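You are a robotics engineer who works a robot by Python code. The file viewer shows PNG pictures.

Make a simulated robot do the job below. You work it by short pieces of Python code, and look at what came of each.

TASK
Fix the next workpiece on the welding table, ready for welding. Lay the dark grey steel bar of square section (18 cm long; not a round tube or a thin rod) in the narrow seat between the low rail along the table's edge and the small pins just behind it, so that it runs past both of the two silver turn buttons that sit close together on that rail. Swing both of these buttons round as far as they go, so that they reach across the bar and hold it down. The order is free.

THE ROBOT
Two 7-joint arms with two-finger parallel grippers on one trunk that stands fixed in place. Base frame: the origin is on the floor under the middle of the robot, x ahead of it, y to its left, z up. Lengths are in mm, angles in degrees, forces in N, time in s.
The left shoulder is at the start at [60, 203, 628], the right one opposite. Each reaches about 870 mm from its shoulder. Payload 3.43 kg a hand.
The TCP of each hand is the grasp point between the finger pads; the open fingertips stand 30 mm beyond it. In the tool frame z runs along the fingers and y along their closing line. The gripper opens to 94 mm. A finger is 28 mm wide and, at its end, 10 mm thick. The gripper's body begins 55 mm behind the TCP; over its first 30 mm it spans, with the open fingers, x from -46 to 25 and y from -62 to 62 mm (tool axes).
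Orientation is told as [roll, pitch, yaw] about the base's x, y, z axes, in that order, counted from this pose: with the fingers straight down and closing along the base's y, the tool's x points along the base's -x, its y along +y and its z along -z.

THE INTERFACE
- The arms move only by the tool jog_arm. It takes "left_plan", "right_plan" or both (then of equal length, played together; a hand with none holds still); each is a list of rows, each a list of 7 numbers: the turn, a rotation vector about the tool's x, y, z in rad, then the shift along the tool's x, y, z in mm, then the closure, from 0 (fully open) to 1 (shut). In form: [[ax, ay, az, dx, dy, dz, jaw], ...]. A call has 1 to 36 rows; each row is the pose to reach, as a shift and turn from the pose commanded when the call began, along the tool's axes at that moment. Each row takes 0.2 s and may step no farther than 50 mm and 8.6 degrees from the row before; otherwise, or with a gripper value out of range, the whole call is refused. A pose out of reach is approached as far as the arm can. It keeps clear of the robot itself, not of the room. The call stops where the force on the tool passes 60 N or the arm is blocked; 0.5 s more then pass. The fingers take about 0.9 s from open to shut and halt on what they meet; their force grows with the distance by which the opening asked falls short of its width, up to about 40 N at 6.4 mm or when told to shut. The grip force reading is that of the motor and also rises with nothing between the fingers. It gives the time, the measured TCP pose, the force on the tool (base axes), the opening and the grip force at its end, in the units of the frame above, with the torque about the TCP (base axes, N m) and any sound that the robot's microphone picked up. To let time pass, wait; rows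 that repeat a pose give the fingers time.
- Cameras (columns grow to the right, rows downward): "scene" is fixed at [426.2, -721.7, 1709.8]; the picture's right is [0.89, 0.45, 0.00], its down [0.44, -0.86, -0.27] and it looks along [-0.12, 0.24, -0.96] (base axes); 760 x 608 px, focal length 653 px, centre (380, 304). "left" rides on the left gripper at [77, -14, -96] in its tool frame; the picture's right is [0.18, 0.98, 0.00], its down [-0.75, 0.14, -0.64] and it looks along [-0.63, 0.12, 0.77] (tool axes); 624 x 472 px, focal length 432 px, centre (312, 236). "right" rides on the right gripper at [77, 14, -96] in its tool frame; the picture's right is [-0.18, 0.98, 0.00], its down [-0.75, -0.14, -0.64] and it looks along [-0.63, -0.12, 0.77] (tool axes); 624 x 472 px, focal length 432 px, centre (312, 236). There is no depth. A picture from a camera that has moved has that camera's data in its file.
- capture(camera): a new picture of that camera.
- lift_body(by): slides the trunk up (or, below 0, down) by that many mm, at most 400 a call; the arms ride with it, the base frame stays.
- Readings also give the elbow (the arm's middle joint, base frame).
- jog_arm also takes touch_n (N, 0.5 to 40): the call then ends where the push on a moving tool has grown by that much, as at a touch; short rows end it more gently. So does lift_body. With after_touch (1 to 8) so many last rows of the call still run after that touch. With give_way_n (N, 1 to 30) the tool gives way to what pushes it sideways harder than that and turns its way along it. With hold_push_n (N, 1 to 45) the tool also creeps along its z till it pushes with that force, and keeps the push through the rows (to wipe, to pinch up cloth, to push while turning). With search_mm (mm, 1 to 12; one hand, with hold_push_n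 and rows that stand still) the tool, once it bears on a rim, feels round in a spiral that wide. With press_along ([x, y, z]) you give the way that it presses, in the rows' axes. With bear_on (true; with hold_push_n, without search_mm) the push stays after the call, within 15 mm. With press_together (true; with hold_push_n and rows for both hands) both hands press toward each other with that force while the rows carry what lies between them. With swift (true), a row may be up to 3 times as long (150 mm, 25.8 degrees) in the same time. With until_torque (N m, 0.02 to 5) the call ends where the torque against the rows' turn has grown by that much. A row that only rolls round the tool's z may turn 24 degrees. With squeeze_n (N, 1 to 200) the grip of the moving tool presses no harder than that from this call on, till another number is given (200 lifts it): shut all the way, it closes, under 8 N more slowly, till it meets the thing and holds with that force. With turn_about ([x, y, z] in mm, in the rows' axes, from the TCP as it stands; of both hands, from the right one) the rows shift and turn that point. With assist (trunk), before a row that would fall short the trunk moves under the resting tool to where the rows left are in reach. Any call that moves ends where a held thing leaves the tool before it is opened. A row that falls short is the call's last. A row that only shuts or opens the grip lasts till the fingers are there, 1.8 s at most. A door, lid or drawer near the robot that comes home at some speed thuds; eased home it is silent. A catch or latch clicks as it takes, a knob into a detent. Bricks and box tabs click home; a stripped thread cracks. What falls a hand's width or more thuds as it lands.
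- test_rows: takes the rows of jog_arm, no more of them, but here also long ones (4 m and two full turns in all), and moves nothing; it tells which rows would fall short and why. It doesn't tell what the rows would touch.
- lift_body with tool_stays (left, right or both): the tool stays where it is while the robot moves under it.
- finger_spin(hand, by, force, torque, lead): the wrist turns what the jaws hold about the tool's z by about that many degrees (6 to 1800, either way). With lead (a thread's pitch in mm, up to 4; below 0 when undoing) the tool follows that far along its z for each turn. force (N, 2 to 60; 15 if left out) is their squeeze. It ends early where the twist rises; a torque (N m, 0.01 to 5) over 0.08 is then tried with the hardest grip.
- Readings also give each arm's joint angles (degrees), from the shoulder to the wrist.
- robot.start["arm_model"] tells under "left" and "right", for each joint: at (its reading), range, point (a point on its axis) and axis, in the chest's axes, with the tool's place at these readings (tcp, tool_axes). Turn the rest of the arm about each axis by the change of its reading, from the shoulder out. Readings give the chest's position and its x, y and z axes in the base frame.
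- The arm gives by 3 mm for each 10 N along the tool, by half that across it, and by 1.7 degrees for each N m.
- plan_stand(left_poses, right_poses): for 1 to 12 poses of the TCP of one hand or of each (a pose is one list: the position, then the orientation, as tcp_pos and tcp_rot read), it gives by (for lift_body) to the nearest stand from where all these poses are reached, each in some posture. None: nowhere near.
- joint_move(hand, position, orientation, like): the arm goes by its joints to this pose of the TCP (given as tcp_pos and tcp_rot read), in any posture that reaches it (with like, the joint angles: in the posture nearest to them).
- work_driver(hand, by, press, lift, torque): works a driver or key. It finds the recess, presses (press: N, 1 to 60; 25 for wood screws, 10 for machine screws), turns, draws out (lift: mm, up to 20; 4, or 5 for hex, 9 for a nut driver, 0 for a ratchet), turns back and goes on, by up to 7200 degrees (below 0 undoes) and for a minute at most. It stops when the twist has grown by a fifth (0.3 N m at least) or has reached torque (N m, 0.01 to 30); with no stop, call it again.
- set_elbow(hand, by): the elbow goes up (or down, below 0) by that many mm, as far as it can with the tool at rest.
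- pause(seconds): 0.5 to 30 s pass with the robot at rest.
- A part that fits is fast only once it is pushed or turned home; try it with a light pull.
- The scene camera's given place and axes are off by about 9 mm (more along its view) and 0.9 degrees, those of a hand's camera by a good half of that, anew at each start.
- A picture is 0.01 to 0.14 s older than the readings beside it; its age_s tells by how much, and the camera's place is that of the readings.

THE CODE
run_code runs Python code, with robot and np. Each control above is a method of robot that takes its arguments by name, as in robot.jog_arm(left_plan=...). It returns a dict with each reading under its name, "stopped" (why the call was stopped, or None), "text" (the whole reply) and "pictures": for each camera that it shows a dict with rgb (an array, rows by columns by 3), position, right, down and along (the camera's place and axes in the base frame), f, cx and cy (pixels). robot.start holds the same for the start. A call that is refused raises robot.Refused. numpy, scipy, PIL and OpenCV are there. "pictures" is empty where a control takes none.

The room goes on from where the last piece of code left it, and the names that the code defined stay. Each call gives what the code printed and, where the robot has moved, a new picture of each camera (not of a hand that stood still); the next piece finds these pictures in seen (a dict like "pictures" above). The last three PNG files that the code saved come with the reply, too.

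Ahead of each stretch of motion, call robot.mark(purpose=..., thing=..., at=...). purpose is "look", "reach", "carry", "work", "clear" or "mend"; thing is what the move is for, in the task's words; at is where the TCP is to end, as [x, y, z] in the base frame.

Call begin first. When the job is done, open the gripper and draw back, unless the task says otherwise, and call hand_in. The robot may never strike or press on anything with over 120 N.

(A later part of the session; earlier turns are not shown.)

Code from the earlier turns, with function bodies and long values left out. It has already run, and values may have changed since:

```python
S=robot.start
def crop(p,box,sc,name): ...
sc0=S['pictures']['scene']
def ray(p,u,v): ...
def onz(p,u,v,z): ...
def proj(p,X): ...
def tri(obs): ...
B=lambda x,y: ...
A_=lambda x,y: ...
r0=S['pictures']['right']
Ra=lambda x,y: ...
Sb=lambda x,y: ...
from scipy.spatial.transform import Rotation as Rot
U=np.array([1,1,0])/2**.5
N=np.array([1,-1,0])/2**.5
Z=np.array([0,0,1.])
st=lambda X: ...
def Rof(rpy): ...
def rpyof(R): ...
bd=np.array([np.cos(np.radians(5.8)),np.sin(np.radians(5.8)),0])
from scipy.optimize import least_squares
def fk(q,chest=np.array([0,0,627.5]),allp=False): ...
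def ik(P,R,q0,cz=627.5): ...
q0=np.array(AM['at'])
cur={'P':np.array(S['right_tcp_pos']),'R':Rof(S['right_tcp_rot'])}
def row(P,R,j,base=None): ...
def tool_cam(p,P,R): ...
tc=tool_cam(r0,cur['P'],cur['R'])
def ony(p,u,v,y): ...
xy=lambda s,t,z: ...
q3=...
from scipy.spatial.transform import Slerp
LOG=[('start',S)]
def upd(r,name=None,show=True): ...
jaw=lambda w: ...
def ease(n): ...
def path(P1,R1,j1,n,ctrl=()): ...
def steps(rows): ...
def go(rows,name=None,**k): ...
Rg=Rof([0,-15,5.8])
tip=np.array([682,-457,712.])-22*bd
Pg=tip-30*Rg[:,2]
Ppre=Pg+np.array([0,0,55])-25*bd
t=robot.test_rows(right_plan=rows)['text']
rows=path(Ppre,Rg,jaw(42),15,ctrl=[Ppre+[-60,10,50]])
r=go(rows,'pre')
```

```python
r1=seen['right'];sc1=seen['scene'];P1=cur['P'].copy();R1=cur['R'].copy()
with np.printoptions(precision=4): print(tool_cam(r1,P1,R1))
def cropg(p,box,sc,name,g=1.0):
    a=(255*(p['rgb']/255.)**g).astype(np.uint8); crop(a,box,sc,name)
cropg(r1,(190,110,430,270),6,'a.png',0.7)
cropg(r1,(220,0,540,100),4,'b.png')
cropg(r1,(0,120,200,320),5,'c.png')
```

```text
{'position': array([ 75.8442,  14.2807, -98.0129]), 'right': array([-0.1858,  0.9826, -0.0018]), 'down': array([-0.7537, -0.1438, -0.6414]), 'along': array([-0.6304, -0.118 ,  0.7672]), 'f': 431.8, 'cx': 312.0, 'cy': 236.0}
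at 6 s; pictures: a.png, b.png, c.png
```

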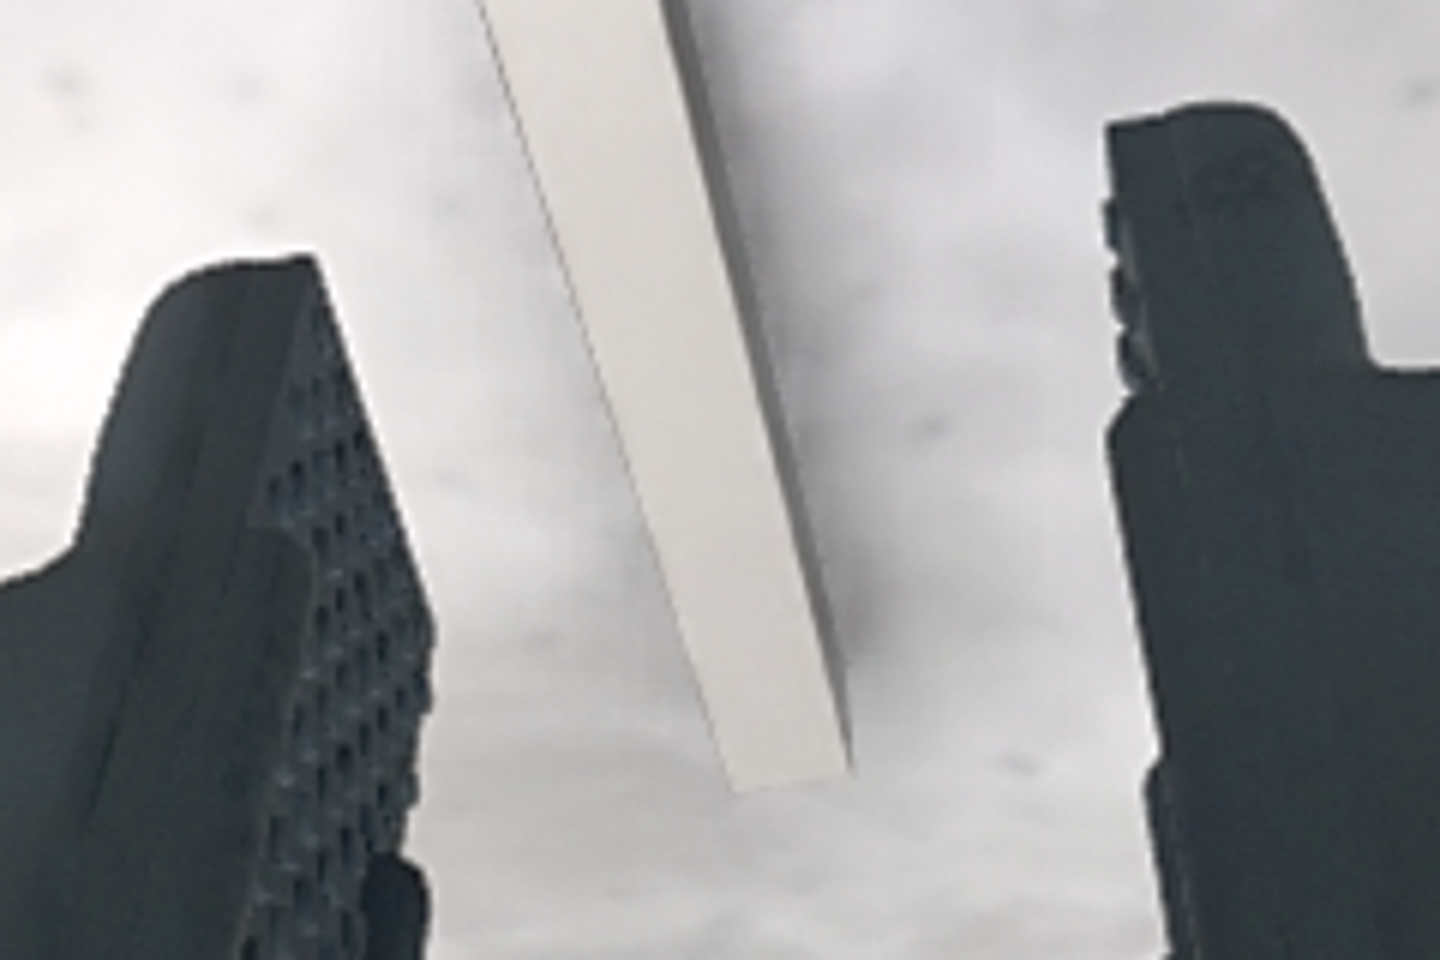

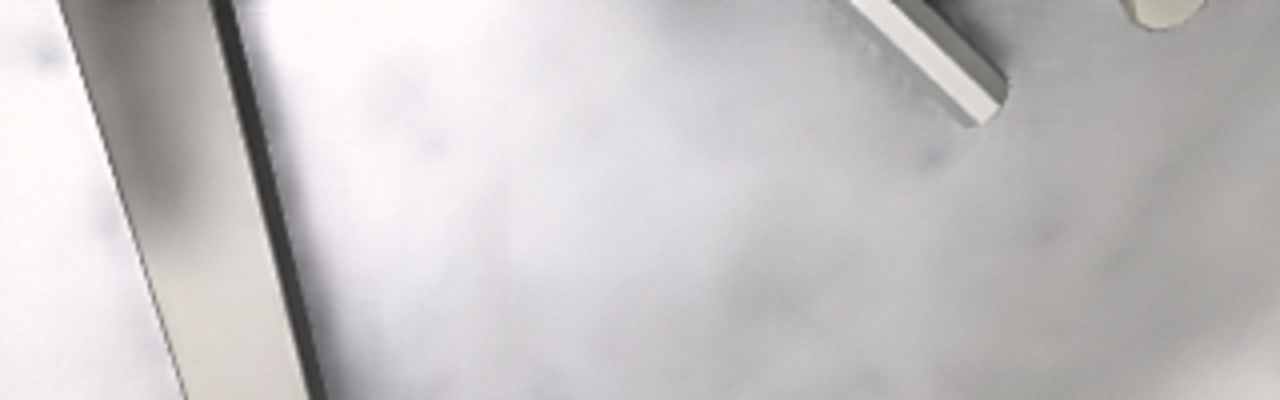

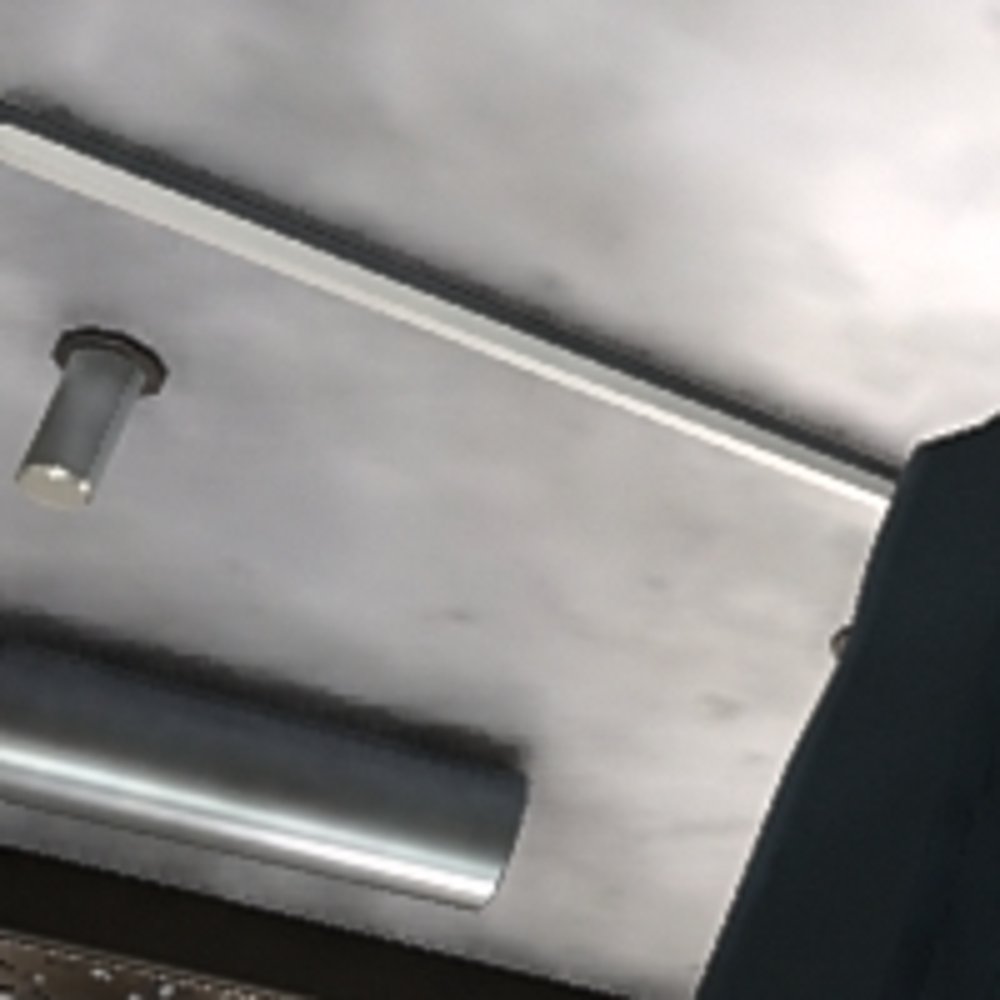

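```python
cropg(sc0,(540,440,680,570),8,'a.png')
cropg(sc0,(495,325,675,440),8,'b.png')
```

```text
at 6 s; pictures: a.png, b.png
```

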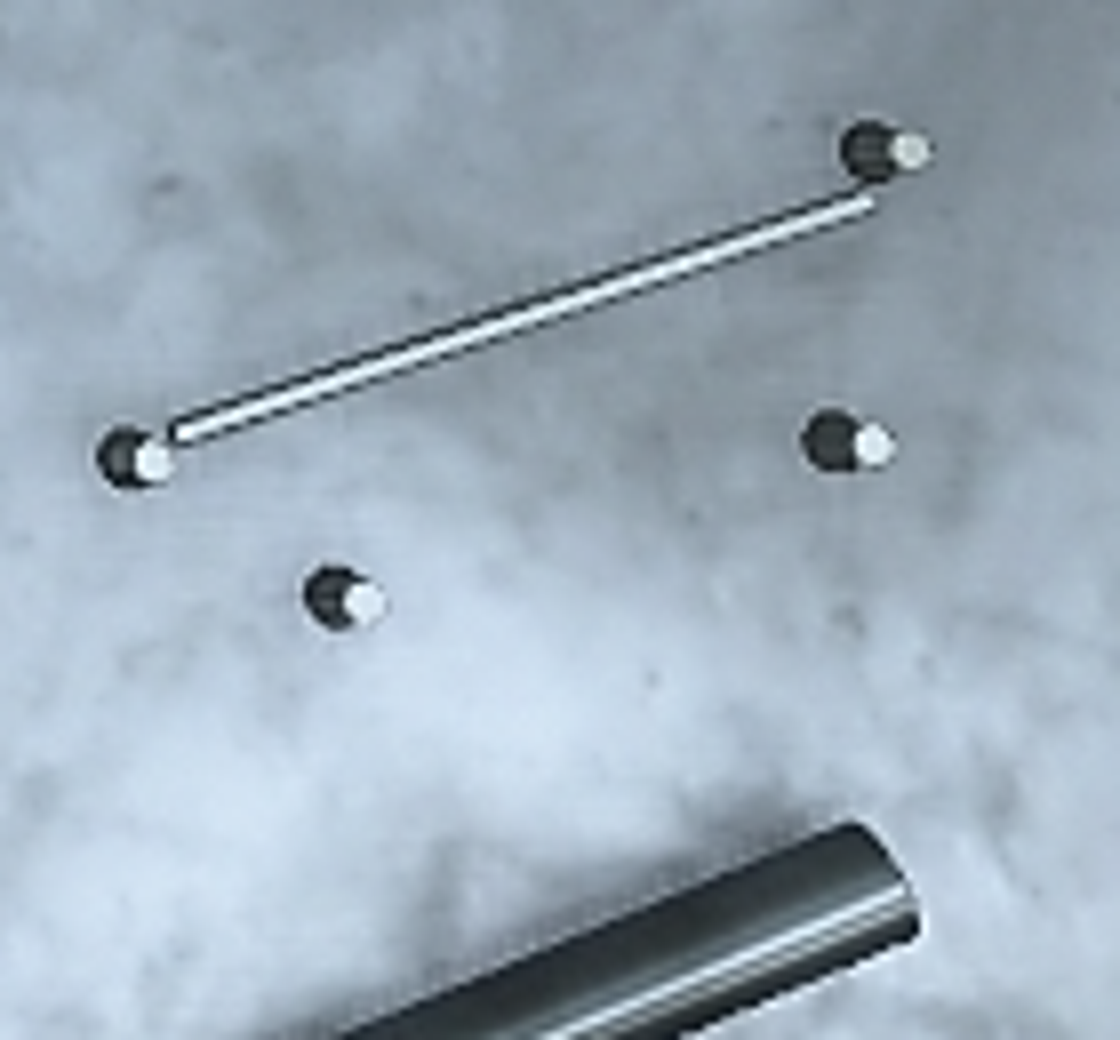

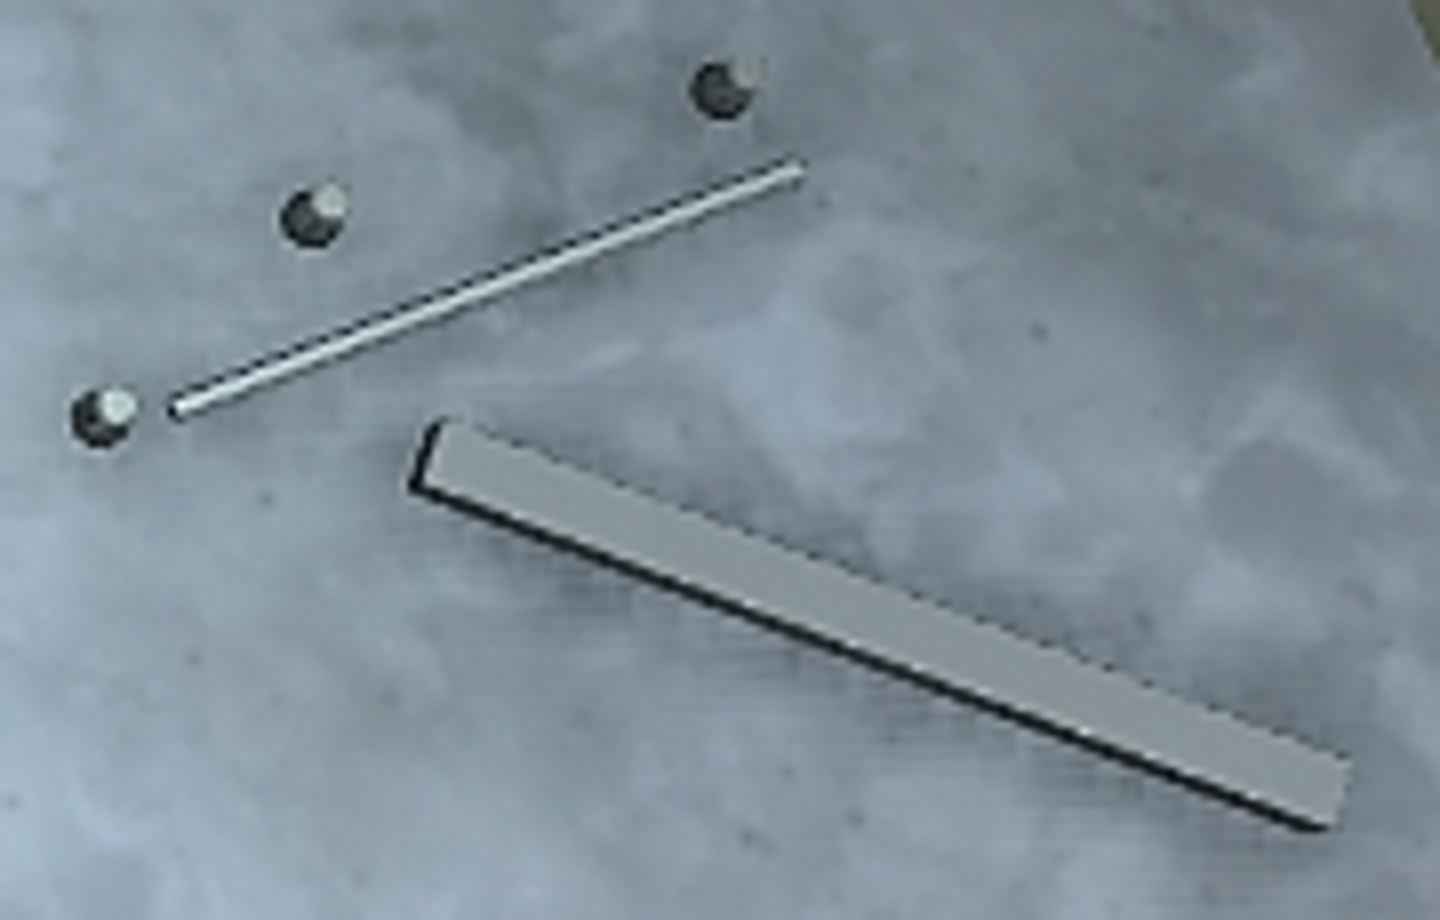

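```python
def C(x0,y0,s): return lambda x,y:np.array([x0+x/s,y0+y/s])   # continuous px (edge origin)
def Rc(p):
    M=np.array([p['right'],p['down'],p['along']]).T; u,_,vt=np.linalg.svd(M); return u@vt
def corr(p,d):
    R=Rc(p); R2=R@Rot.from_rotvec(np.radians(d[3:6])).as_matrix()
    q=dict(p); q.update(position=p['position']+R@d[:3],right=R2[:,0],down=R2[:,1],along=R2[:,2]); return q
def lineres(p,A,Bp,uv):
    o=p['position']; n=np.cross(A-o,Bp-o); n/=np.linalg.norm(n)
    l=np.array([n@p['right'],n@p['down']]); 
    return (n@p['along']*p['f']+l@(np.array(uv)-[p['cx'],p['cy']]))/np.linalg.norm(l)
def solve(fn,init):
    ks=list(init); sz=[np.size(init[k]) for k in ks]; x0=np.concatenate([np.atleast_1d(np.array(init[k],float)) for k in ks])
    def un(x):
        o={};i=0
        for k,s in zip(ks,sz): o[k]=x[i] if np.isscalar(init[k]) else x[i:i+s]; i+=s
        return o
    s=least_squares(lambda x:np.concatenate([np.atleast_1d(a) for a in fn(un(x))]),x0)
    cov=np.linalg.pinv(s.jac.T@s.jac); return un(s.x),un(np.sqrt(np.diag(cov))),s
def edge_pts(p,a,b,n=8,w=3):
    from scipy.ndimage import map_coordinates
    g=p['rgb'].astype(float); a=np.array(a,float);b=np.array(b,float);d=(b-a)/np.linalg.norm(b-a);nn=np.array([-d[1],d[0]]);out=[]
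    for t in np.linspace(0,1,n):
        c=a+(b-a)*t; o=np.arange(-w,w+.01,.25)
        pr=np.mean([[map_coordinates(g[...,ch],[c[1]+k*d[1]+o*nn[1]-.5,c[0]+k*d[0]+o*nn[0]-.5],order=1) for ch in range(3)] for k in range(-3,4)],0)
        gr=np.linalg.norm(pr[:,4:]-pr[:,:-4],axis=0); oo=o[2:-2]; i=gr.argmax(); m=(abs(oo-oo[i])<=.8)
        out.append(c+nn*(oo[m]*gr[m]**2).sum()/(gr[m]**2).sum())
    return np.array(out)
Ra=C(0,80,4);Sb=C(280,300,4);Sc=C(540,440,8);Sd=C(495,325,8);R1a=C(190,110,6);R1b=C(220,0,4);R1c=C(0,120,5);F0a=C(100,140,5);F0b=C(430,90,5)
PT={ # name:(height key,[(cam,uv)])
'a0':('0',[('r0',Ra(779,906)),('s',Sd(101,418))]),'a1':('hp',[('r0',Ra(764,966)),('s',Sd(118,406))]),
'b0':('0',[('r0',Ra(1013,933)),('s',Sd(312,218))]),'b1':('hp',[('r0',Ra(1006,994)),('s',Sd(330,201))]),
'c0':('0',[('r1',R1c(110,361)),('s',Sc(335,597))]),'c1':('hp',[('r1',R1c(55,485)),('s',Sc(364,602))]),
'd1':('hp',[('r1',R1b(1167,-2)),('s',Sd(746,73))]),
'e':('hr',[('r1',R1b(990,115)),('s',Sd(803,171))]),'f':('hr',[('r0',Ra(820,944)),('s',Sd(175,409))]),
}
E={'front':[('s',edge_pts(sc0,(10,404),(610,220),6,4)),('r0',edge_pts(r0,(40,8),(440,248),5,4))],
   'side':[('s',edge_pts(sc0,(628,229),(755,513),5,4)),('r1',edge_pts(r1,(470,224),(615,146),4,4))]}
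EB={'L':edge_pts(r1,R1b(65,20),R1a(725,770),6,2),'R':edge_pts(r1,R1b(212,20),R1a(790,520),5,2),'Rb':edge_pts(r1,R1b(237,20),R1a(740,200),4,2)}
TC=tool_cam(r1,P1,R1); TC['position']=(TC['position']+tc['position'])/2
FT=[(F0a(357,121),1,-1,94),(F0a(491,412),-1,-1,94),(F0b(123,137),1,1,94),(F0b(108,490),-1,1,94),(R1a(316,254),1,-1,42.8),(R1a(438,630),-1,-1,42.8),(R1a(1104,124),1,1,42.8)]
def dirv(a): return np.array([np.cos(np.radians(a)),np.sin(np.radians(a)),0])
def res1(v):
    cams={'s':corr(sc0,v['ds']),'r0':corr(r0,v['dh']+v['e0']),'r1':corr(r1,v['dh']+v['e1'])}
    o=[v['ds']/[5,5,9,.55,.55,.55],v['dh']/[3,3,5,.33,.33,.33],v['e0']/[.6,.6,.6,.1,.1,.1],v['e1']/[.6,.6,.6,.1,.1,.1]]
    for k,(h,obs) in PT.items():
        X=np.r_[v[k],v['zt']+(0.7 if h=='0' else v[h])]
        for c,uv in obs:o.append((proj(cams[c],X)-uv)/(0.3 if c=='s' else .7))
    for k,obs in E.items():
        d=dirv(v['ang']+(0 if k=='front' else -90)); n=np.array([d[1],-d[0],0]); A=n*v[k]+Z*v['zt']
        for c,pts in obs:
            o.append(np.array([lineres(cams[c],A,A+100*d,uv) for uv in pts])/.8)
    d=dirv(v['ba']);n=np.cross(Z,d);c=np.r_[v['bc'],v['zt']+v['bw']];h=v['bw']/2
    for cam,uv,a,b in [('s',Sd(443,420),-1,1),('s',Sd(422,484),-1,-1),('s',Sd(1353,763),1,1),('s',Sd(1331,828),1,-1),('r1',R1a(735,795),1,-1),('r1',R1a(853,773),1,1)]:
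        o.append((proj(cams[cam],c+90*a*d+b*h*n)-uv)/.5)
    for k,off in (('L',-h*n),('R',h*n),('Rb',h*n-2*h*Z)):
        o.append(np.array([lineres(cams['r1'],c+off,c+off+50*d,uv) for uv in EB[k]])/.6)
    t=corr(TC,v['dh'])
    for uv,a,b,w in FT: o.append((proj(t,[a*v['fw']+v['fx'],b*(w/2+v['fy']),v['fz']])-uv)/(0.7 if a>0 else 2))
    o+= [(v['fz']-30)/1,v['fy']/1.5,v['fx']/.5]
    return o
init=dict(ds=np.zeros(6),dh=np.zeros(6),e0=np.zeros(6),e1=np.zeros(6),zt=700.,hp=18.,hr=5.,ang=45.,front=522.,side=-370.,ba=6.,bc=np.array([680,-455.]),bw=13.,fw=13.,fx=0.,fy=0.,fz=30.)
for k,(h,obs) in PT.items(): init[k]=onz(sc0,*obs[-1][1],705)[:2]
v,sd,s=solve(res1,init)
with np.printoptions(precision=2):
    for k in v: print(k,np.round(v[k],2),np.round(sd[k],2))
    print(s.fun.round(1), (s.fun**2).sum(), len(s.fun)-len(s.x))
```

```text
ds [ -0.5    1.46 -10.12  -0.6   -0.54  -0.1 ] [3.84 3.73 3.36 0.2  0.22 0.15]
dh [-1.26 -2.29 -4.21 -0.26 -0.01 -0.37] [0.48 0.87 1.39 0.17 0.17 0.12]
e0 [ 0.07  0.2   0.09 -0.03  0.03 -0.02] [0.57 0.56 0.59 0.09 0.09 0.09]
e1 [-0.02 -0.21 -0.13  0.   -0.02  0.01] [0.57 0.55 0.58 0.09 0.09 0.09]
zt 698.14 1.63
hp 19.49 0.54
hr 3.75 0.9
ang 44.95 0.16
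front 529.02 0.92
side -296.95 2.45
ba 6.11 0.19
bc [ 674.37 -470.57] [1.46 0.71]
bw 13.71 0.14
fw 13.41 0.28
fx -0.06 0.49
fy 0.75 0.3
fz 29.89 0.96
a0 [ 526.43 -500.18] [1.27 0.85]
a1 [ 526.63 -500.49] [1.27 0.83]
b0 [ 547.05 -444.94] [1.29 0.82]
b1 [ 546.81 -445.19] [1.29 0.81]
c0 [ 709.03 -636.9 ] [1.53 1.07]
c1 [ 708.92 -636.77] [1.56 1.07]
d1 [ 609.16 -384.94] [1.27 0.81]
e [ 628.69 -392.63] [1.38 0.86]
f [ 538.33 -492.76] [1.32 0.85]
[-0.1  0.3 -1.1 -1.1 -1.  -0.2 -0.4 -0.8 -0.8 -0.8 -0.  -1.1  0.1  0.3
  0.1 -0.3  0.3 -0.2 -0.  -0.4 -0.2  0.  -0.2  0.1  0.3  0.2 -0.2  0.1
 -0.5  0.3  0.2 -0.3  0.5  0.3 -0.3  0.2 -0.3 -0.4  0.3 -0.1  0.2 -0.1
 -0.1  0.1 -0.2  0.1  0.1 -0.2 -0.  -0.6  1.   0.5 -0.2  0.6 -0.7 -0.7
  0.5 -0.4 -0.1  0.4  0.2  0.1  0.1  0.   0.2  0.4 -0.  -0.3 -0.   0.
 -0.2 -0.5 -0.3 -0.2 -0.1  0.2  0.3  0.1  0.   0.1 -0.   0.2 -0.1  0.7
 -0.2 -0.7  0.7  0.1 -0.6 -1.2  0.5  0.8 -0.   0.4  1.  -1.  -0.5 -0.2
  0.5  0.6  0.5  0.7  0.6 -0.9 -0.8 -0.6 -0.6 -0.2  0.   0.1  0.8 -0.3
 -0.1  0.4 -0.6  0.2  0.1 -0.  -0.2  0.  -0.  -0.1  0.5 -0.1] 25.675074570632372 68
at 6 s; pictures: none, as the robot has not moved
```

```python
v1=v; scc=corr(sc0,v['ds']); r0c=corr(r0,v['dh']+v['e0']); zt=v['zt']
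RL={'bot':edge_pts(r0,(222,208),(400,299),5,2.5),'near':edge_pts(r0,(222,219),(400,308),5,2.5),'far':edge_pts(r0,(222,235),(340,292),4,2.5)}
print([st(onz(r0c,*uv,zt))[1].round(1) for uv in RL['bot']])
for h in (10,12,14):
    print(h,[st(onz(r0c,*uv,zt+h))[1].round(1) for uv in RL['near']],[st(onz(r0c,*uv,zt+h))[1].round(1) for uv in RL['far']])
# average several scene pictures for less grain
ims=[sc0['rgb'],sc1['rgb']]+[robot.capture(camera='scene')['pictures']['scene']['rgb'] for _ in range(2)]
avg=np.mean(ims,0).astype(np.uint8)
crop(avg,(130,365,210,435),14,'a.png');crop(avg,(212,340,292,410),14,'b.png')
```

```text
[np.float64(600.1), np.float64(600.1), np.float64(600.2), np.float64(600.2), np.float64(600.4)]
10 [np.float64(602.1), np.float64(602.3), np.float64(602.3), np.float64(602.4), np.float64(602.3)] [np.float64(617.9), np.float64(618.0), np.float64(618.1), np.float64(618.4)]
12 [np.float64(600.6), np.float64(600.8), np.float64(600.8), np.float64(600.8), np.float64(600.7)] [np.float64(616.2), np.float64(616.3), np.float64(616.4), np.float64(616.7)]
14 [np.float64(599.0), np.float64(599.2), np.float64(599.2), np.float64(599.2), np.float64(599.1)] [np.float64(614.5), np.float64(614.6), np.float64(614.7), np.float64(615.0)]
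at 6 s; pictures: a.png, b.png
```

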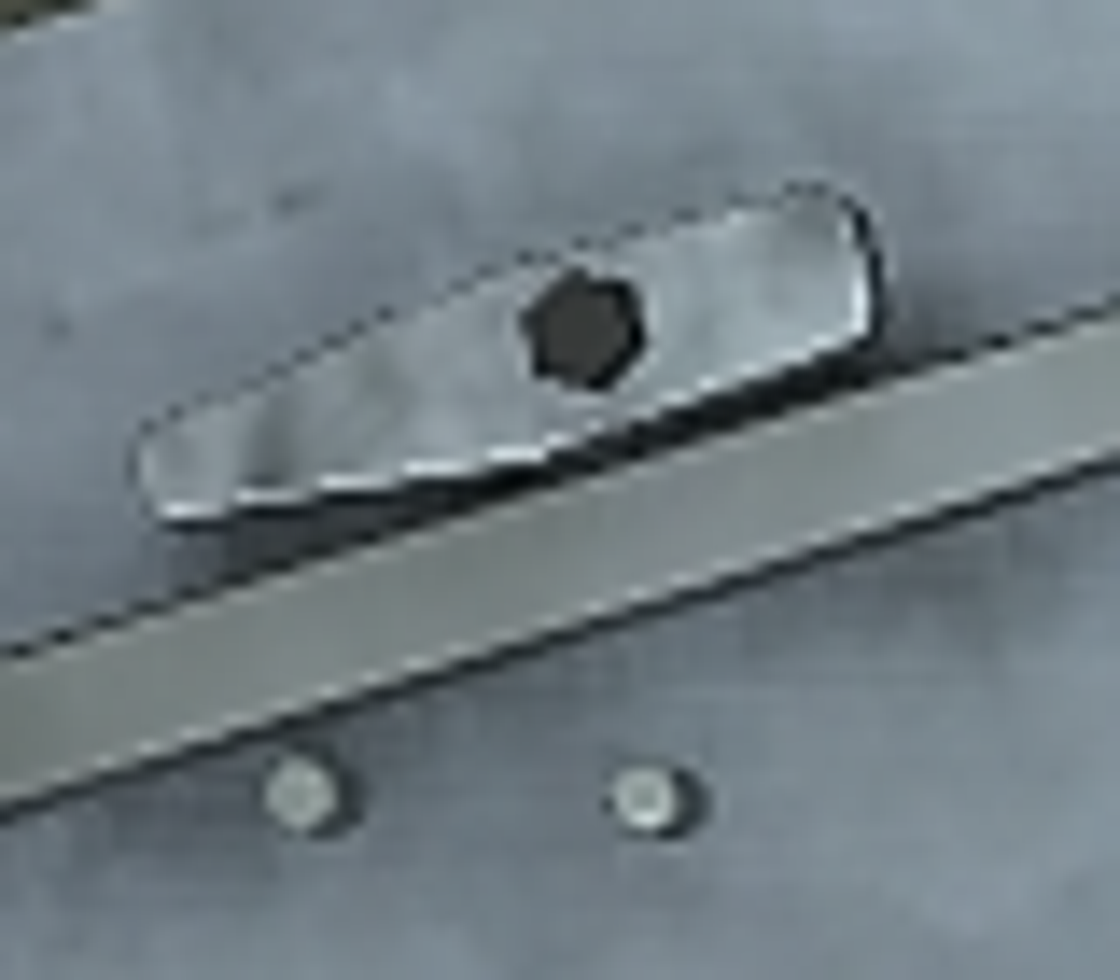

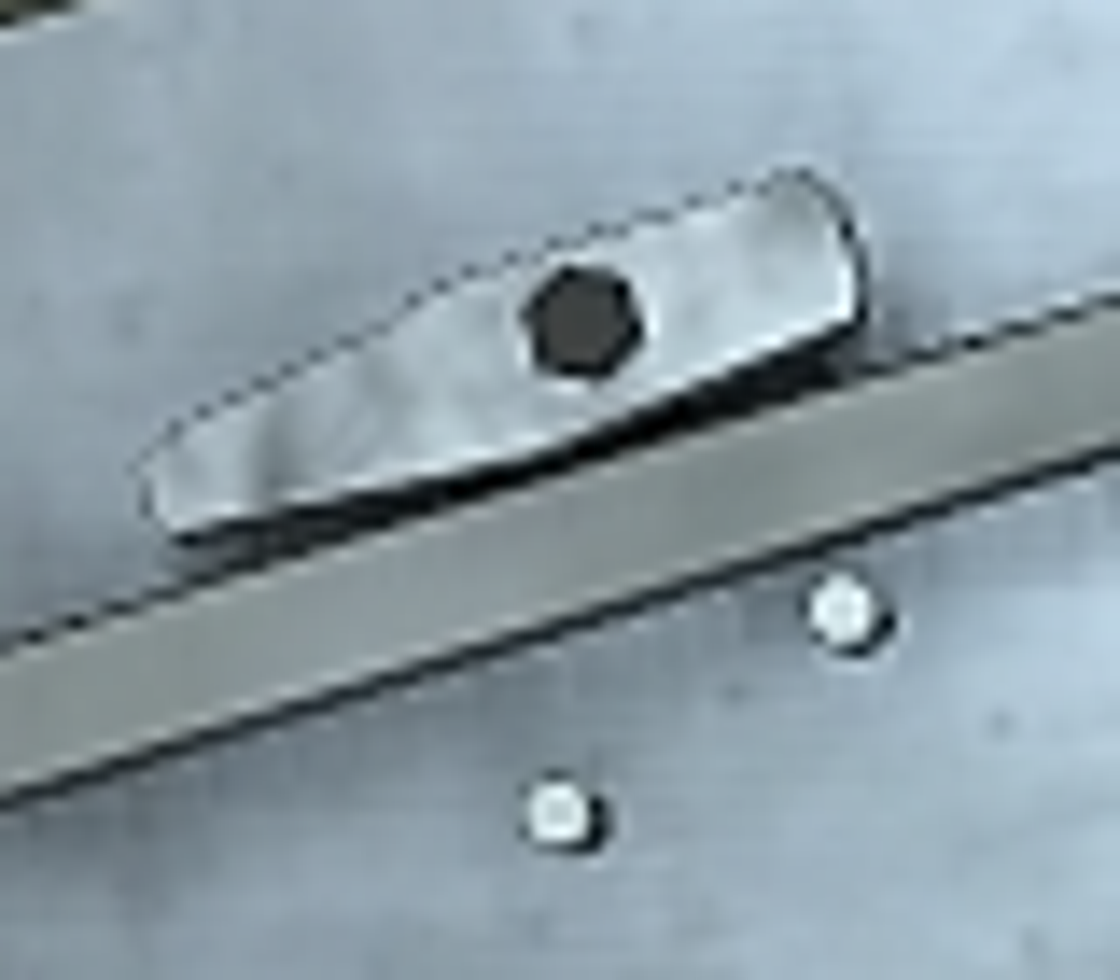

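```python
Se=C(130,365,14);Sf=C(212,340,14)
PINS=dict(p1=Se(302,793),p2=Se(645,798),p3=Sf(558,812),p4=Sf(841,610))
for k,uv in PINS.items(): print(k,st(onz(scc,*uv,zt+10)))
sca=dict(sc0,rgb=avg)
RS={'near':edge_pts(sca,Se(60,640),Sf(1100,305),8,1.5),'far':edge_pts(sca,Se(60,783),Sf(1100,450),8,1.2)}
for k in RS: print(k,[st(onz(scc,*uv,zt+12.5))[:2].round(1) for uv in RS[k]])
for k,uv in dict(piv1=Se(584,330),piv2=Sf(584,322)).items(): print(k,st(onz(scc,*uv,zt+30)))
for k,uv in dict(tip1=Se(140,478),tail1=Se(862,255),tip2=Sf(150,500),tail2=Sf(845,240)).items(): print(k,st(onz(scc,*uv,zt+25)))
print(np.linalg.norm(onz(scc,*Sf(558,774),zt+10)-onz(scc,*Sf(558,850),zt+10)))
```

```text
p1 [-526.5  624.1  708.1]
p2 [-490.8  636.1  708.1]
p3 [-370.6  636.2  708.1]
p4 [-334.9  624.2  708.1]
near [array([-547.4,  601. ]), array([-512.4,  600.6]), array([-477.1,  600.5]), array([-441.6,  600.9]), array([-406.,  601.]), array([-370.2,  600.6]), array([-334.2,  600.7]), array([-298. ,  599.6])]
far [array([-550.7,  615.6]), array([-515.8,  615.7]), array([-480.7,  615.8]), array([-445.4,  615.8]), array([-409.9,  615.8]), array([-374.3,  615.8]), array([-338.4,  615.9]), array([-302.4,  615.9])]
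piv1 [-480.1  588.5  728.1]
piv2 [-351.   588.7  728.1]
tip1 [-531.3  588.3  723.1]
tail1 [-450.6  588.7  723.1]
tip2 [-402.2  592.1  723.1]
tail2 [-321.8  587.6  723.1]
8.37721831279122
at 6 s; pictures: none, as the robot has not moved
```

```python
TILT=13
bd=dirv(v1['ba']); Rg=Rof([0,-TILT,v1['ba']]); tip=np.r_[v1['bc'],707.8]-18*bd; Pg=tip-30*Rg[:,2]
print(Pg,ik(Pg,Rg,np.array(r['right_joint angles']),692))
rows=path(Pg,Rg,jaw(30),7,ctrl=[Pg+[0,0,25]])
t=robot.test_rows(right_plan=rows)['text'];print(steps(rows),t)
robot.mark(purpose='reach',thing='dark grey square steel bar',at=[float(a) for a in Pg])
if 'every row' in t: r=go(rows,'at bar')
```

```text
[ 649.8 -473.2  737. ] (array([ 17.2,  46.8,  -2.5,  28.9, -11.1,  86. , -28.1]), np.float64(0.0012938611521596279))
(np.float64(14.541336033898256), np.float64(0.4754454367942834)) every row is in reach
stopped: None
time_s: 7.3
right_tcp_pos: [647.8, -474.0, 735.9]
right_tcp_rot: [0.1, -13.0, 6.0]
right_contact_force: [-0.4, 0.1, -0.3]
right_wrist_torque: [0.02, 0.02, 0.02]
right_grip_width: 30.7
right_gripper_force: 0.1
right_joint angles: [17.0, 44.3, -2.7, 33.1, -11.2, 84.0, -27.7]
right_elbow: [315.1, -352.5, 875.6]
right joints allow a turn about the tool's z of: [210.0, -150.0]
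trunk travel left (down, up): [-248.0, 2.0]
chest position: [1.0, -0.3, 691.7]
chest axes: [[1.0, 0.0, -0.0023], [0.0, 1.0, 0.0013], [0.0023, -0.0013, 1.0]]
at 7 s; pictures: scene, right
```

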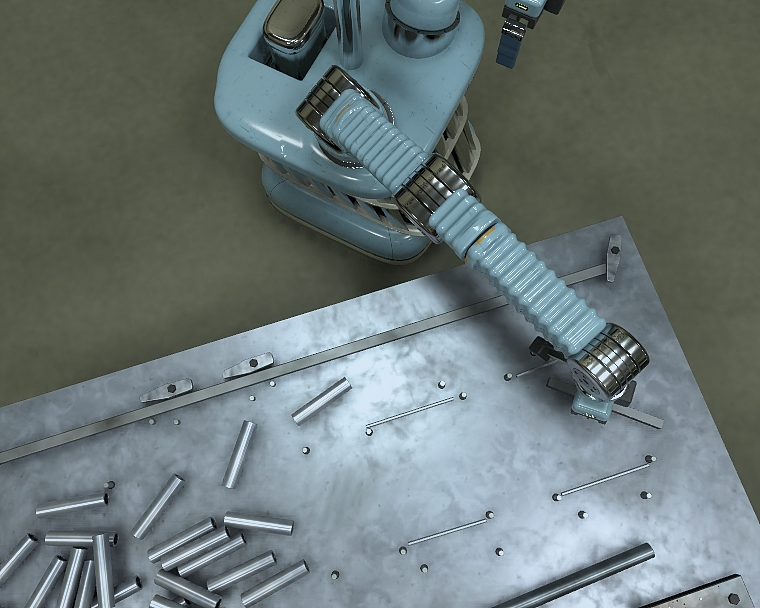

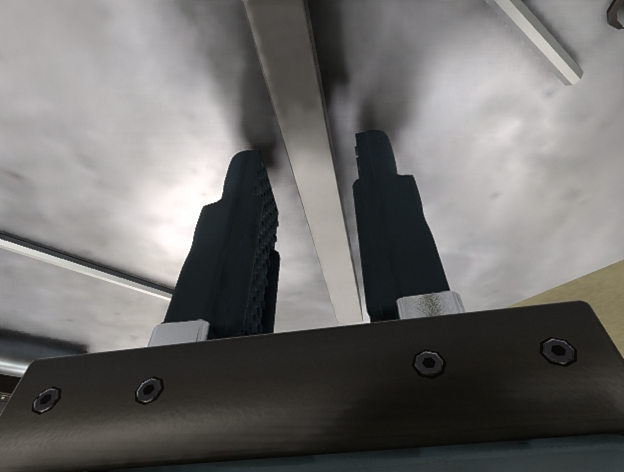

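```python
r2=seen['right'];P2=cur['P'].copy();R2=cur['R'].copy()
with np.printoptions(precision=4): print(tool_cam(r2,P2,R2))
cropg(r2,(220,110,420,340),5,'a.png',0.7)
cropg(r2,(224,0,624,110),3,'b.png',0.7)
```

```text
{'position': array([ 76.1812,  14.4085, -97.8198]), 'right': array([-0.1821,  0.9833,  0.0005]), 'down': array([-0.7536, -0.1392, -0.6425]), 'along': array([-0.6316, -0.1174,  0.7663]), 'f': 431.8, 'cx': 312.0, 'cy': 236.0}
at 7 s; pictures: a.png, b.png
```

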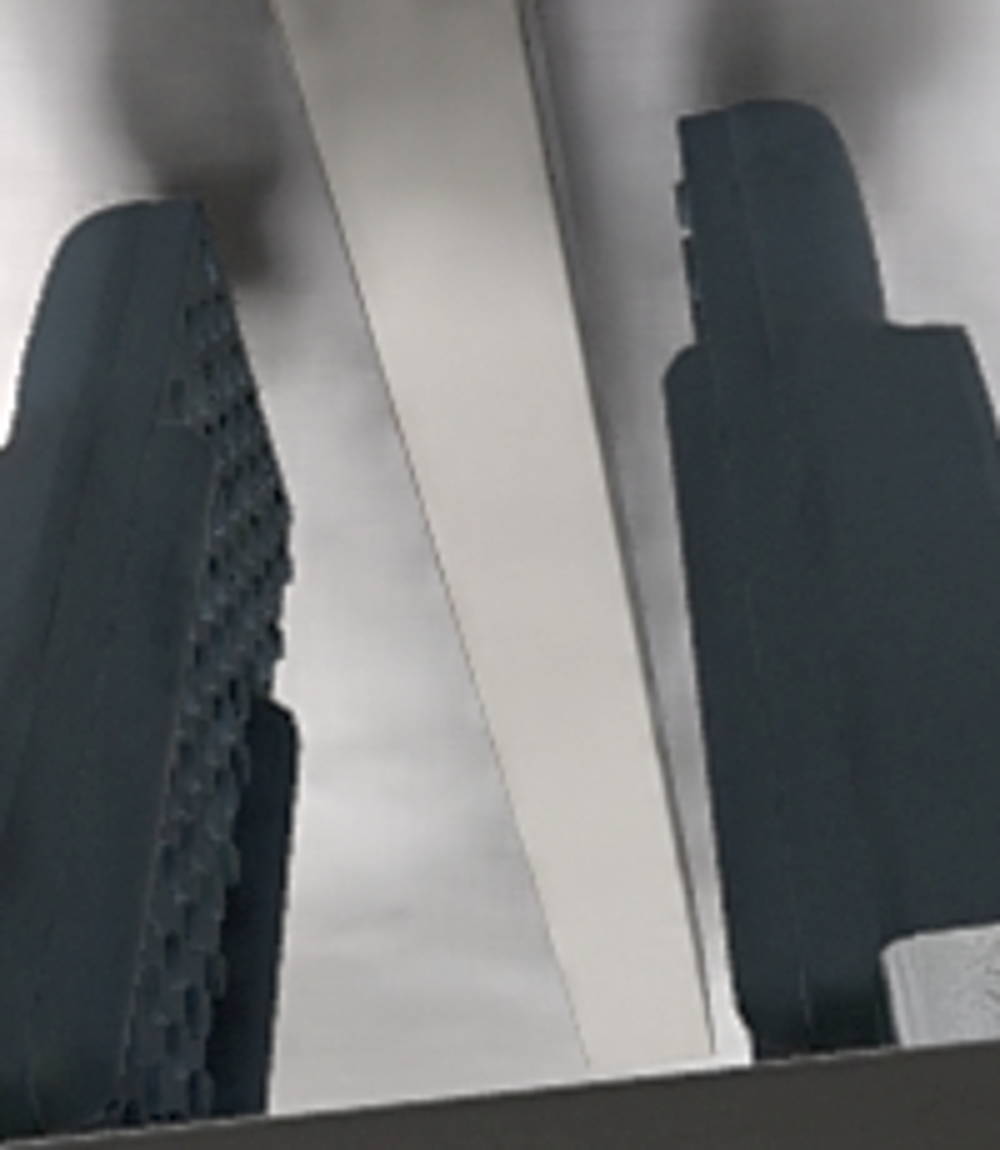

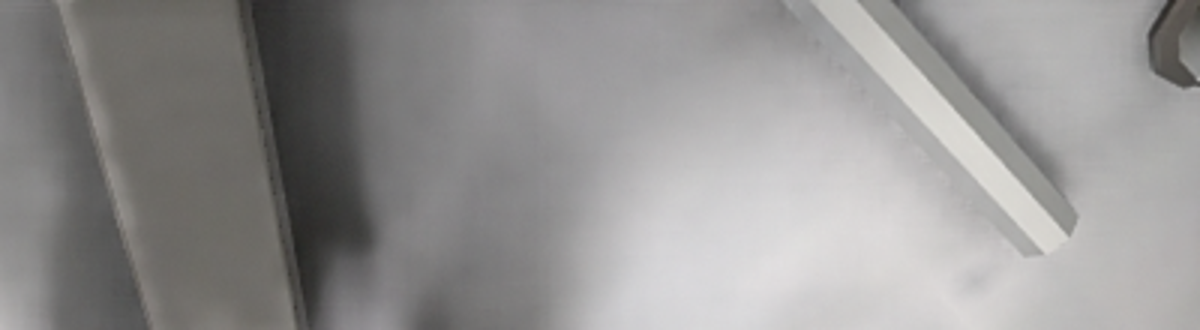

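```python
R2a=C(220,110,5);R2b=C(224,0,3)
tcs=[tc,tool_cam(r1,P1,R1),tool_cam(r2,P2,R2)]
for k in ('position','right','down','along'): TC[k]=np.mean([t[k] for t in tcs],0)
def toolpose(p):
    R=Rc(p)@Rc(TC).T; return p['position']-R@TC['position'],R
FT+= [(R2a(200,197),1,-1,30.7),(R2a(678,117),1,1,30.7),(R2a(294,515),-1,-1,30.7)]
EB2={'L':edge_pts(r2,R2a(300,80),R2a(572,1000),6,2),'R':np.array([R2a(520,0),R2a(576,330),R2a(636,640),R2a(710,1040),R2b(243,10)])}
def res2(v):
    o=res1(v); c2=corr(r2,v['dh']+v['e2']); o.append(v['e2']/[.6,.6,.6,.1,.1,.1])
    d=dirv(v['ba']);n=np.cross(Z,d);c=np.r_[v['bc'],v['zt']+v['bw']];h=v['bw']/2
    for uv,b in ((R2a(592,1070),-1),(R2a(713,1052),1)): o.append((proj(c2,c+90*d+b*h*n)-uv)/.6)
    for k,off in (('L',-h*n),('R',h*n)): o.append(np.array([lineres(c2,c+off,c+off+50*d,uv) for uv in EB2[k]])/.6)
    o.append((proj(c2,np.r_[v['e'],v['zt']+v['hr']])-R2b(1058,246))/.8)
    return o
init=dict(v1,e2=np.zeros(6)); v2,sd,s=solve(res2,init)
with np.printoptions(precision=2):
    for k in ('ds','dh','e1','e2','zt','ba','bc','bw','fz','fy','front','ang'): print(k,np.round(v2[k],2),np.round(sd[k],2))
    print(s.fun[-25:].round(1),(s.fun**2).sum())
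    Pt,Rt=toolpose(corr(r2,v2['e2'])); tipm=Pt+v2['fz']*Rt[:,2]; d=dirv(v2['ba']); c=np.r_[v2['bc'],v2['zt']+v2['bw']]
    print(Pt,rpyof(Rt),'tip rel bar top centre',(tipm-c)@d,(tipm-c)@np.cross(Z,d),(tipm-c)[2])
```

```text
ds [-1.1   1.07 -8.8  -0.57 -0.51 -0.01] [3.81 3.71 3.25 0.2  0.22 0.14]
dh [-0.98 -2.41 -4.38 -0.3  -0.05 -0.3 ] [0.43 0.84 1.2  0.15 0.15 0.11]
e1 [ 0.01 -0.4  -0.52  0.02 -0.07  0.02] [0.44 0.47 0.48 0.08 0.08 0.08]
e2 [-0.12  0.28  0.4  -0.04  0.04 -0.04] [0.45 0.47 0.49 0.09 0.09 0.09]
zt 698.63 1.39
ba 5.94 0.16
bc [ 673.46 -470.5 ] [1.24 0.5 ]
bw 13.6 0.1
fz 29.87 0.95
fy 0.79 0.21
front 528.52 0.82
ang 44.85 0.15
[ 0.5 -0.2 -0.2  0.5  0.7 -0.4  0.4 -0.4 -0.6 -0.6  0.5  0.8  0.4 -0.
 -0.2 -0.3  0.1 -0.8  0.   1.6  0.7  0.6 -1.1 -0.6  0.1] 37.04796877500681
[ 648.12 -474.23  735.78] [  0.02 -13.05   6.16] tip rel bar top centre -18.84842483036044 -1.056126009395858 -5.541775859594281
at 7 s; pictures: none, as the robot has not moved
```

```python
r=go([[0,0,0,0,1.0,0,jaw(20)],[0,0,0,0,1.0,0,1.0]],'grip')
```

```text
stopped: None
time_s: 7.9
right_tcp_pos: [647.8, -473.4, 736.4]
right_tcp_rot: [0.1, -13.0, 6.0]
right_contact_force: [-0.7, -1.2, 0.9]
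right_wrist_torque: [-0.04, 0.05, -0.01]
right_grip_width: 13.4
right_gripper_force: 39.6
right_joint angles: [16.9, 44.3, -2.7, 33.1, -11.2, 84.1, -27.6]
right_elbow: [314.3, -351.8, 873.2]
right joints allow a turn about the tool's z of: [210.0, -150.0]
trunk travel left (down, up): [-248.0, 2.0]
chest position: [1.0, -0.3, 691.7]
chest axes: [[1.0, 0.0, -0.0023], [0.0, 1.0, 0.0014], [0.0023, -0.0014, 1.0]]
at 8 s; pictures: scene, right
```

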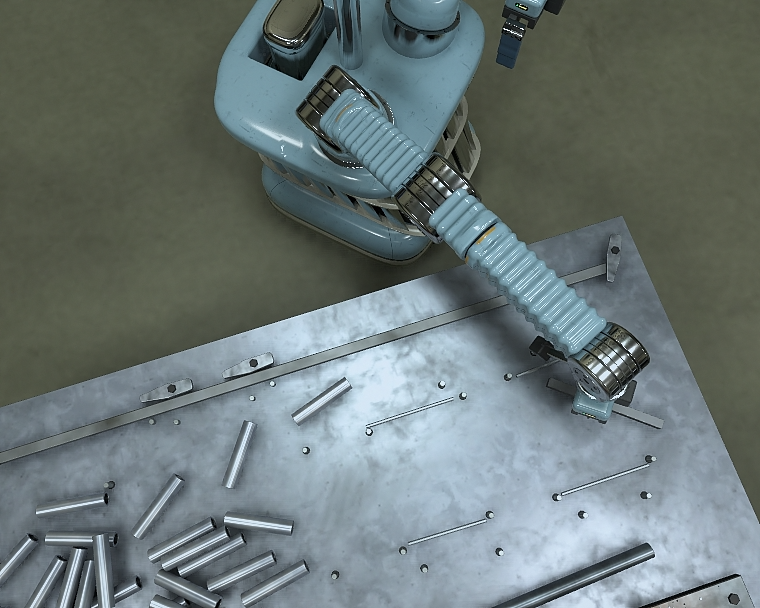

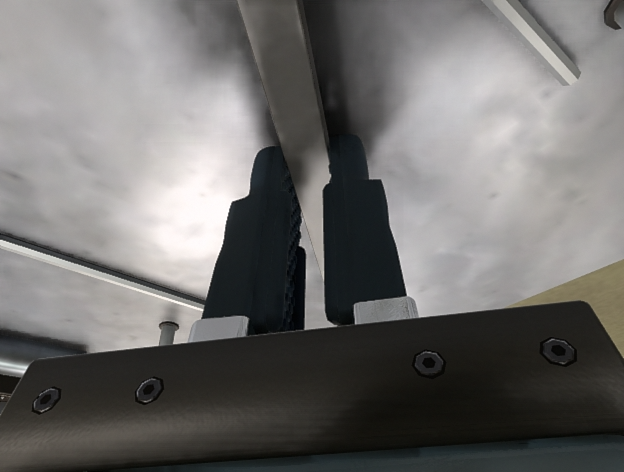

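```python
r3=seen['right'];P3=cur['P'].copy();R3=cur['R'].copy()
Rs=Rof([0,-TILT,45]); Pseat=xy(-430.7-18.8,624,v2['zt']+12.5+3.5)-30*Rs[:,2]
robot.mark(purpose='carry',thing='dark grey square steel bar',at=[float(a) for a in Pseat])
rows=path(cur['P']+[-18,-7,48],cur['R'],1.0,6,ctrl=[cur['P']+[0,0,30]])
t=robot.test_rows(right_plan=rows)['text'];print(steps(rows),t)
if 'every row' in t: r=go(rows,'lifted')
```

```text
(np.float64(12.749498818547957), np.float64(1.8780909500066386e-15)) every row is in reach
stopped: None
time_s: 9.8
right_tcp_pos: [630.0, -479.6, 785.3]
right_tcp_rot: [0.1, -12.8, 6.1]
right_contact_force: [0.5, -0.9, -2.2]
right_wrist_torque: [-0.01, 0.08, 0.01]
right_grip_width: 13.4
right_gripper_force: 40.4
right_joint angles: [16.7, 45.0, -2.8, 22.4, -11.2, 94.1, -29.4]
right_elbow: [318.3, -351.3, 868.4]
right joints allow a turn about the tool's z of: [200.0, -140.0]
trunk travel left (down, up): [-248.0, 2.0]
chest position: [1.2, -0.4, 691.7]
chest axes: [[1.0, 0.0, -0.0025], [0.0, 1.0, 0.0015], [0.0025, -0.0015, 1.0]]
at 10 s; pictures: scene, right
```

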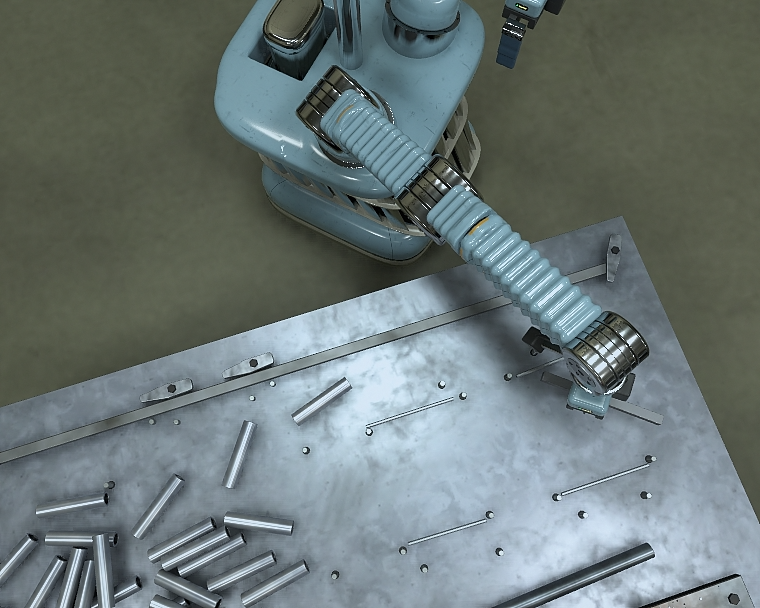

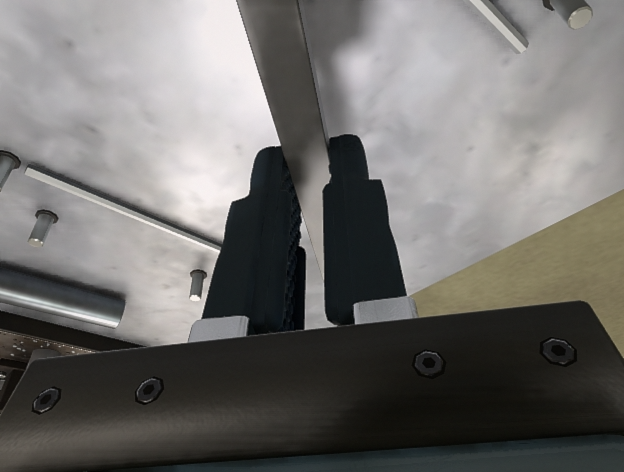

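```python
r4=seen['right'];sc4=seen['scene'];P4=cur['P'].copy();R4=cur['R'].copy()
with np.printoptions(precision=2):
  for p in (r3,r4): print(edge_pts(p,(240,10),(272,115),3,3).ravel(),edge_pts(p,(305,222),(321,272),2,3).ravel())
def camat(P,R):
    t=corr(TC,v2['dh']); return dict(t,position=P+R@t['position'],right=R@t['right'],down=R@t['down'],along=R@t['along'])
W=dict(p1=xy(-526.5,624,709),p2=xy(-490.8,636,709),p3=xy(-370.6,636,709),p4=xy(-335,624,709),b1=xy(-480,588.5,728),b2=xy(-351,588.5,728))
for d in ((0,0,15),(0,0,35),(0,25,35),(0,40,35),(20,45,40),(20,60,40),(60,70,45)):
    c=camat(Pseat+xy(*d),Rs); print(d,{k:proj(c,X).round().tolist() for k,X in W.items()})
```

```text
[240.21   9.94 256.42  62.37 271.07 115.28] [302.77 222.71 323.26 271.28]
[239.    10.3  255.29  62.72 271.59 115.12] [302.8  222.7  323.23 271.29]
(0, 0, 15) {'p1': [256.0, -110.0], 'p2': [250.0, 40.0], 'p3': [316.0, 255.0], 'p4': [346.0, 286.0], 'b1': [417.0, 79.0], 'b2': [413.0, 294.0]}
(0, 0, 35) {'p1': [259.0, -134.0], 'p2': [253.0, 9.0], 'p3': [315.0, 225.0], 'p4': [344.0, 258.0], 'b1': [405.0, 42.0], 'b2': [407.0, 262.0]}
(0, 25, 35) {'p1': [352.0, -157.0], 'p2': [327.0, -6.0], 'p3': [359.0, 219.0], 'p4': [384.0, 252.0], 'b1': [487.0, 27.0], 'b2': [453.0, 256.0]}
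(0, 40, 35) {'p1': [410.0, -171.0], 'p2': [372.0, -16.0], 'p3': [387.0, 215.0], 'p4': [409.0, 249.0], 'b1': [538.0, 18.0], 'b2': [481.0, 253.0]}
(20, 45, 40) {'p1': [429.0, -300.0], 'p2': [383.0, -98.0], 'p3': [394.0, 182.0], 'p4': [416.0, 221.0], 'b1': [568.0, -67.0], 'b2': [494.0, 221.0]}
(20, 60, 40) {'p1': [497.0, -319.0], 'p2': [435.0, -110.0], 'p3': [423.0, 178.0], 'p4': [443.0, 218.0], 'b1': [626.0, -79.0], 'b2': [525.0, 217.0]}
(60, 70, 45) {'p1': [599.0, -760.0], 'p2': [485.0, -348.0], 'p3': [447.0, 103.0], 'p4': [466.0, 158.0], 'b1': [747.0, -331.0], 'b2': [564.0, 148.0]}
at 10 s; pictures: none, as the robot has not moved
```

```python
Pw=Pseat+xy(20,62,38)
rows=path(Pw,Rs,1.0,20,ctrl=[(cur['P']+Pw)/2+[0,0,25]])
t=robot.test_rows(right_plan=rows)['text'];print(steps(rows),t,Pw)
if 'every row' in t: r=go(rows,'near seat')
```

```text
(np.float64(41.22694411344998), np.float64(2.906151950302866)) right hand would fall short: row 16, 17, 18, 19, 20 (row 16: joint 6 at its end (1 is at the shoulder); short by 10.0 mm and 1.0 degrees; no clear posture reaches the last pose from here; it does with the tool turned by [-21.0, -21.0, -7.0] degrees about the base axes; with assist the robot looks for a place from which the rows are in reach) [ 176.6 -793.5  781.9]
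at 10 s; pictures: scene
```

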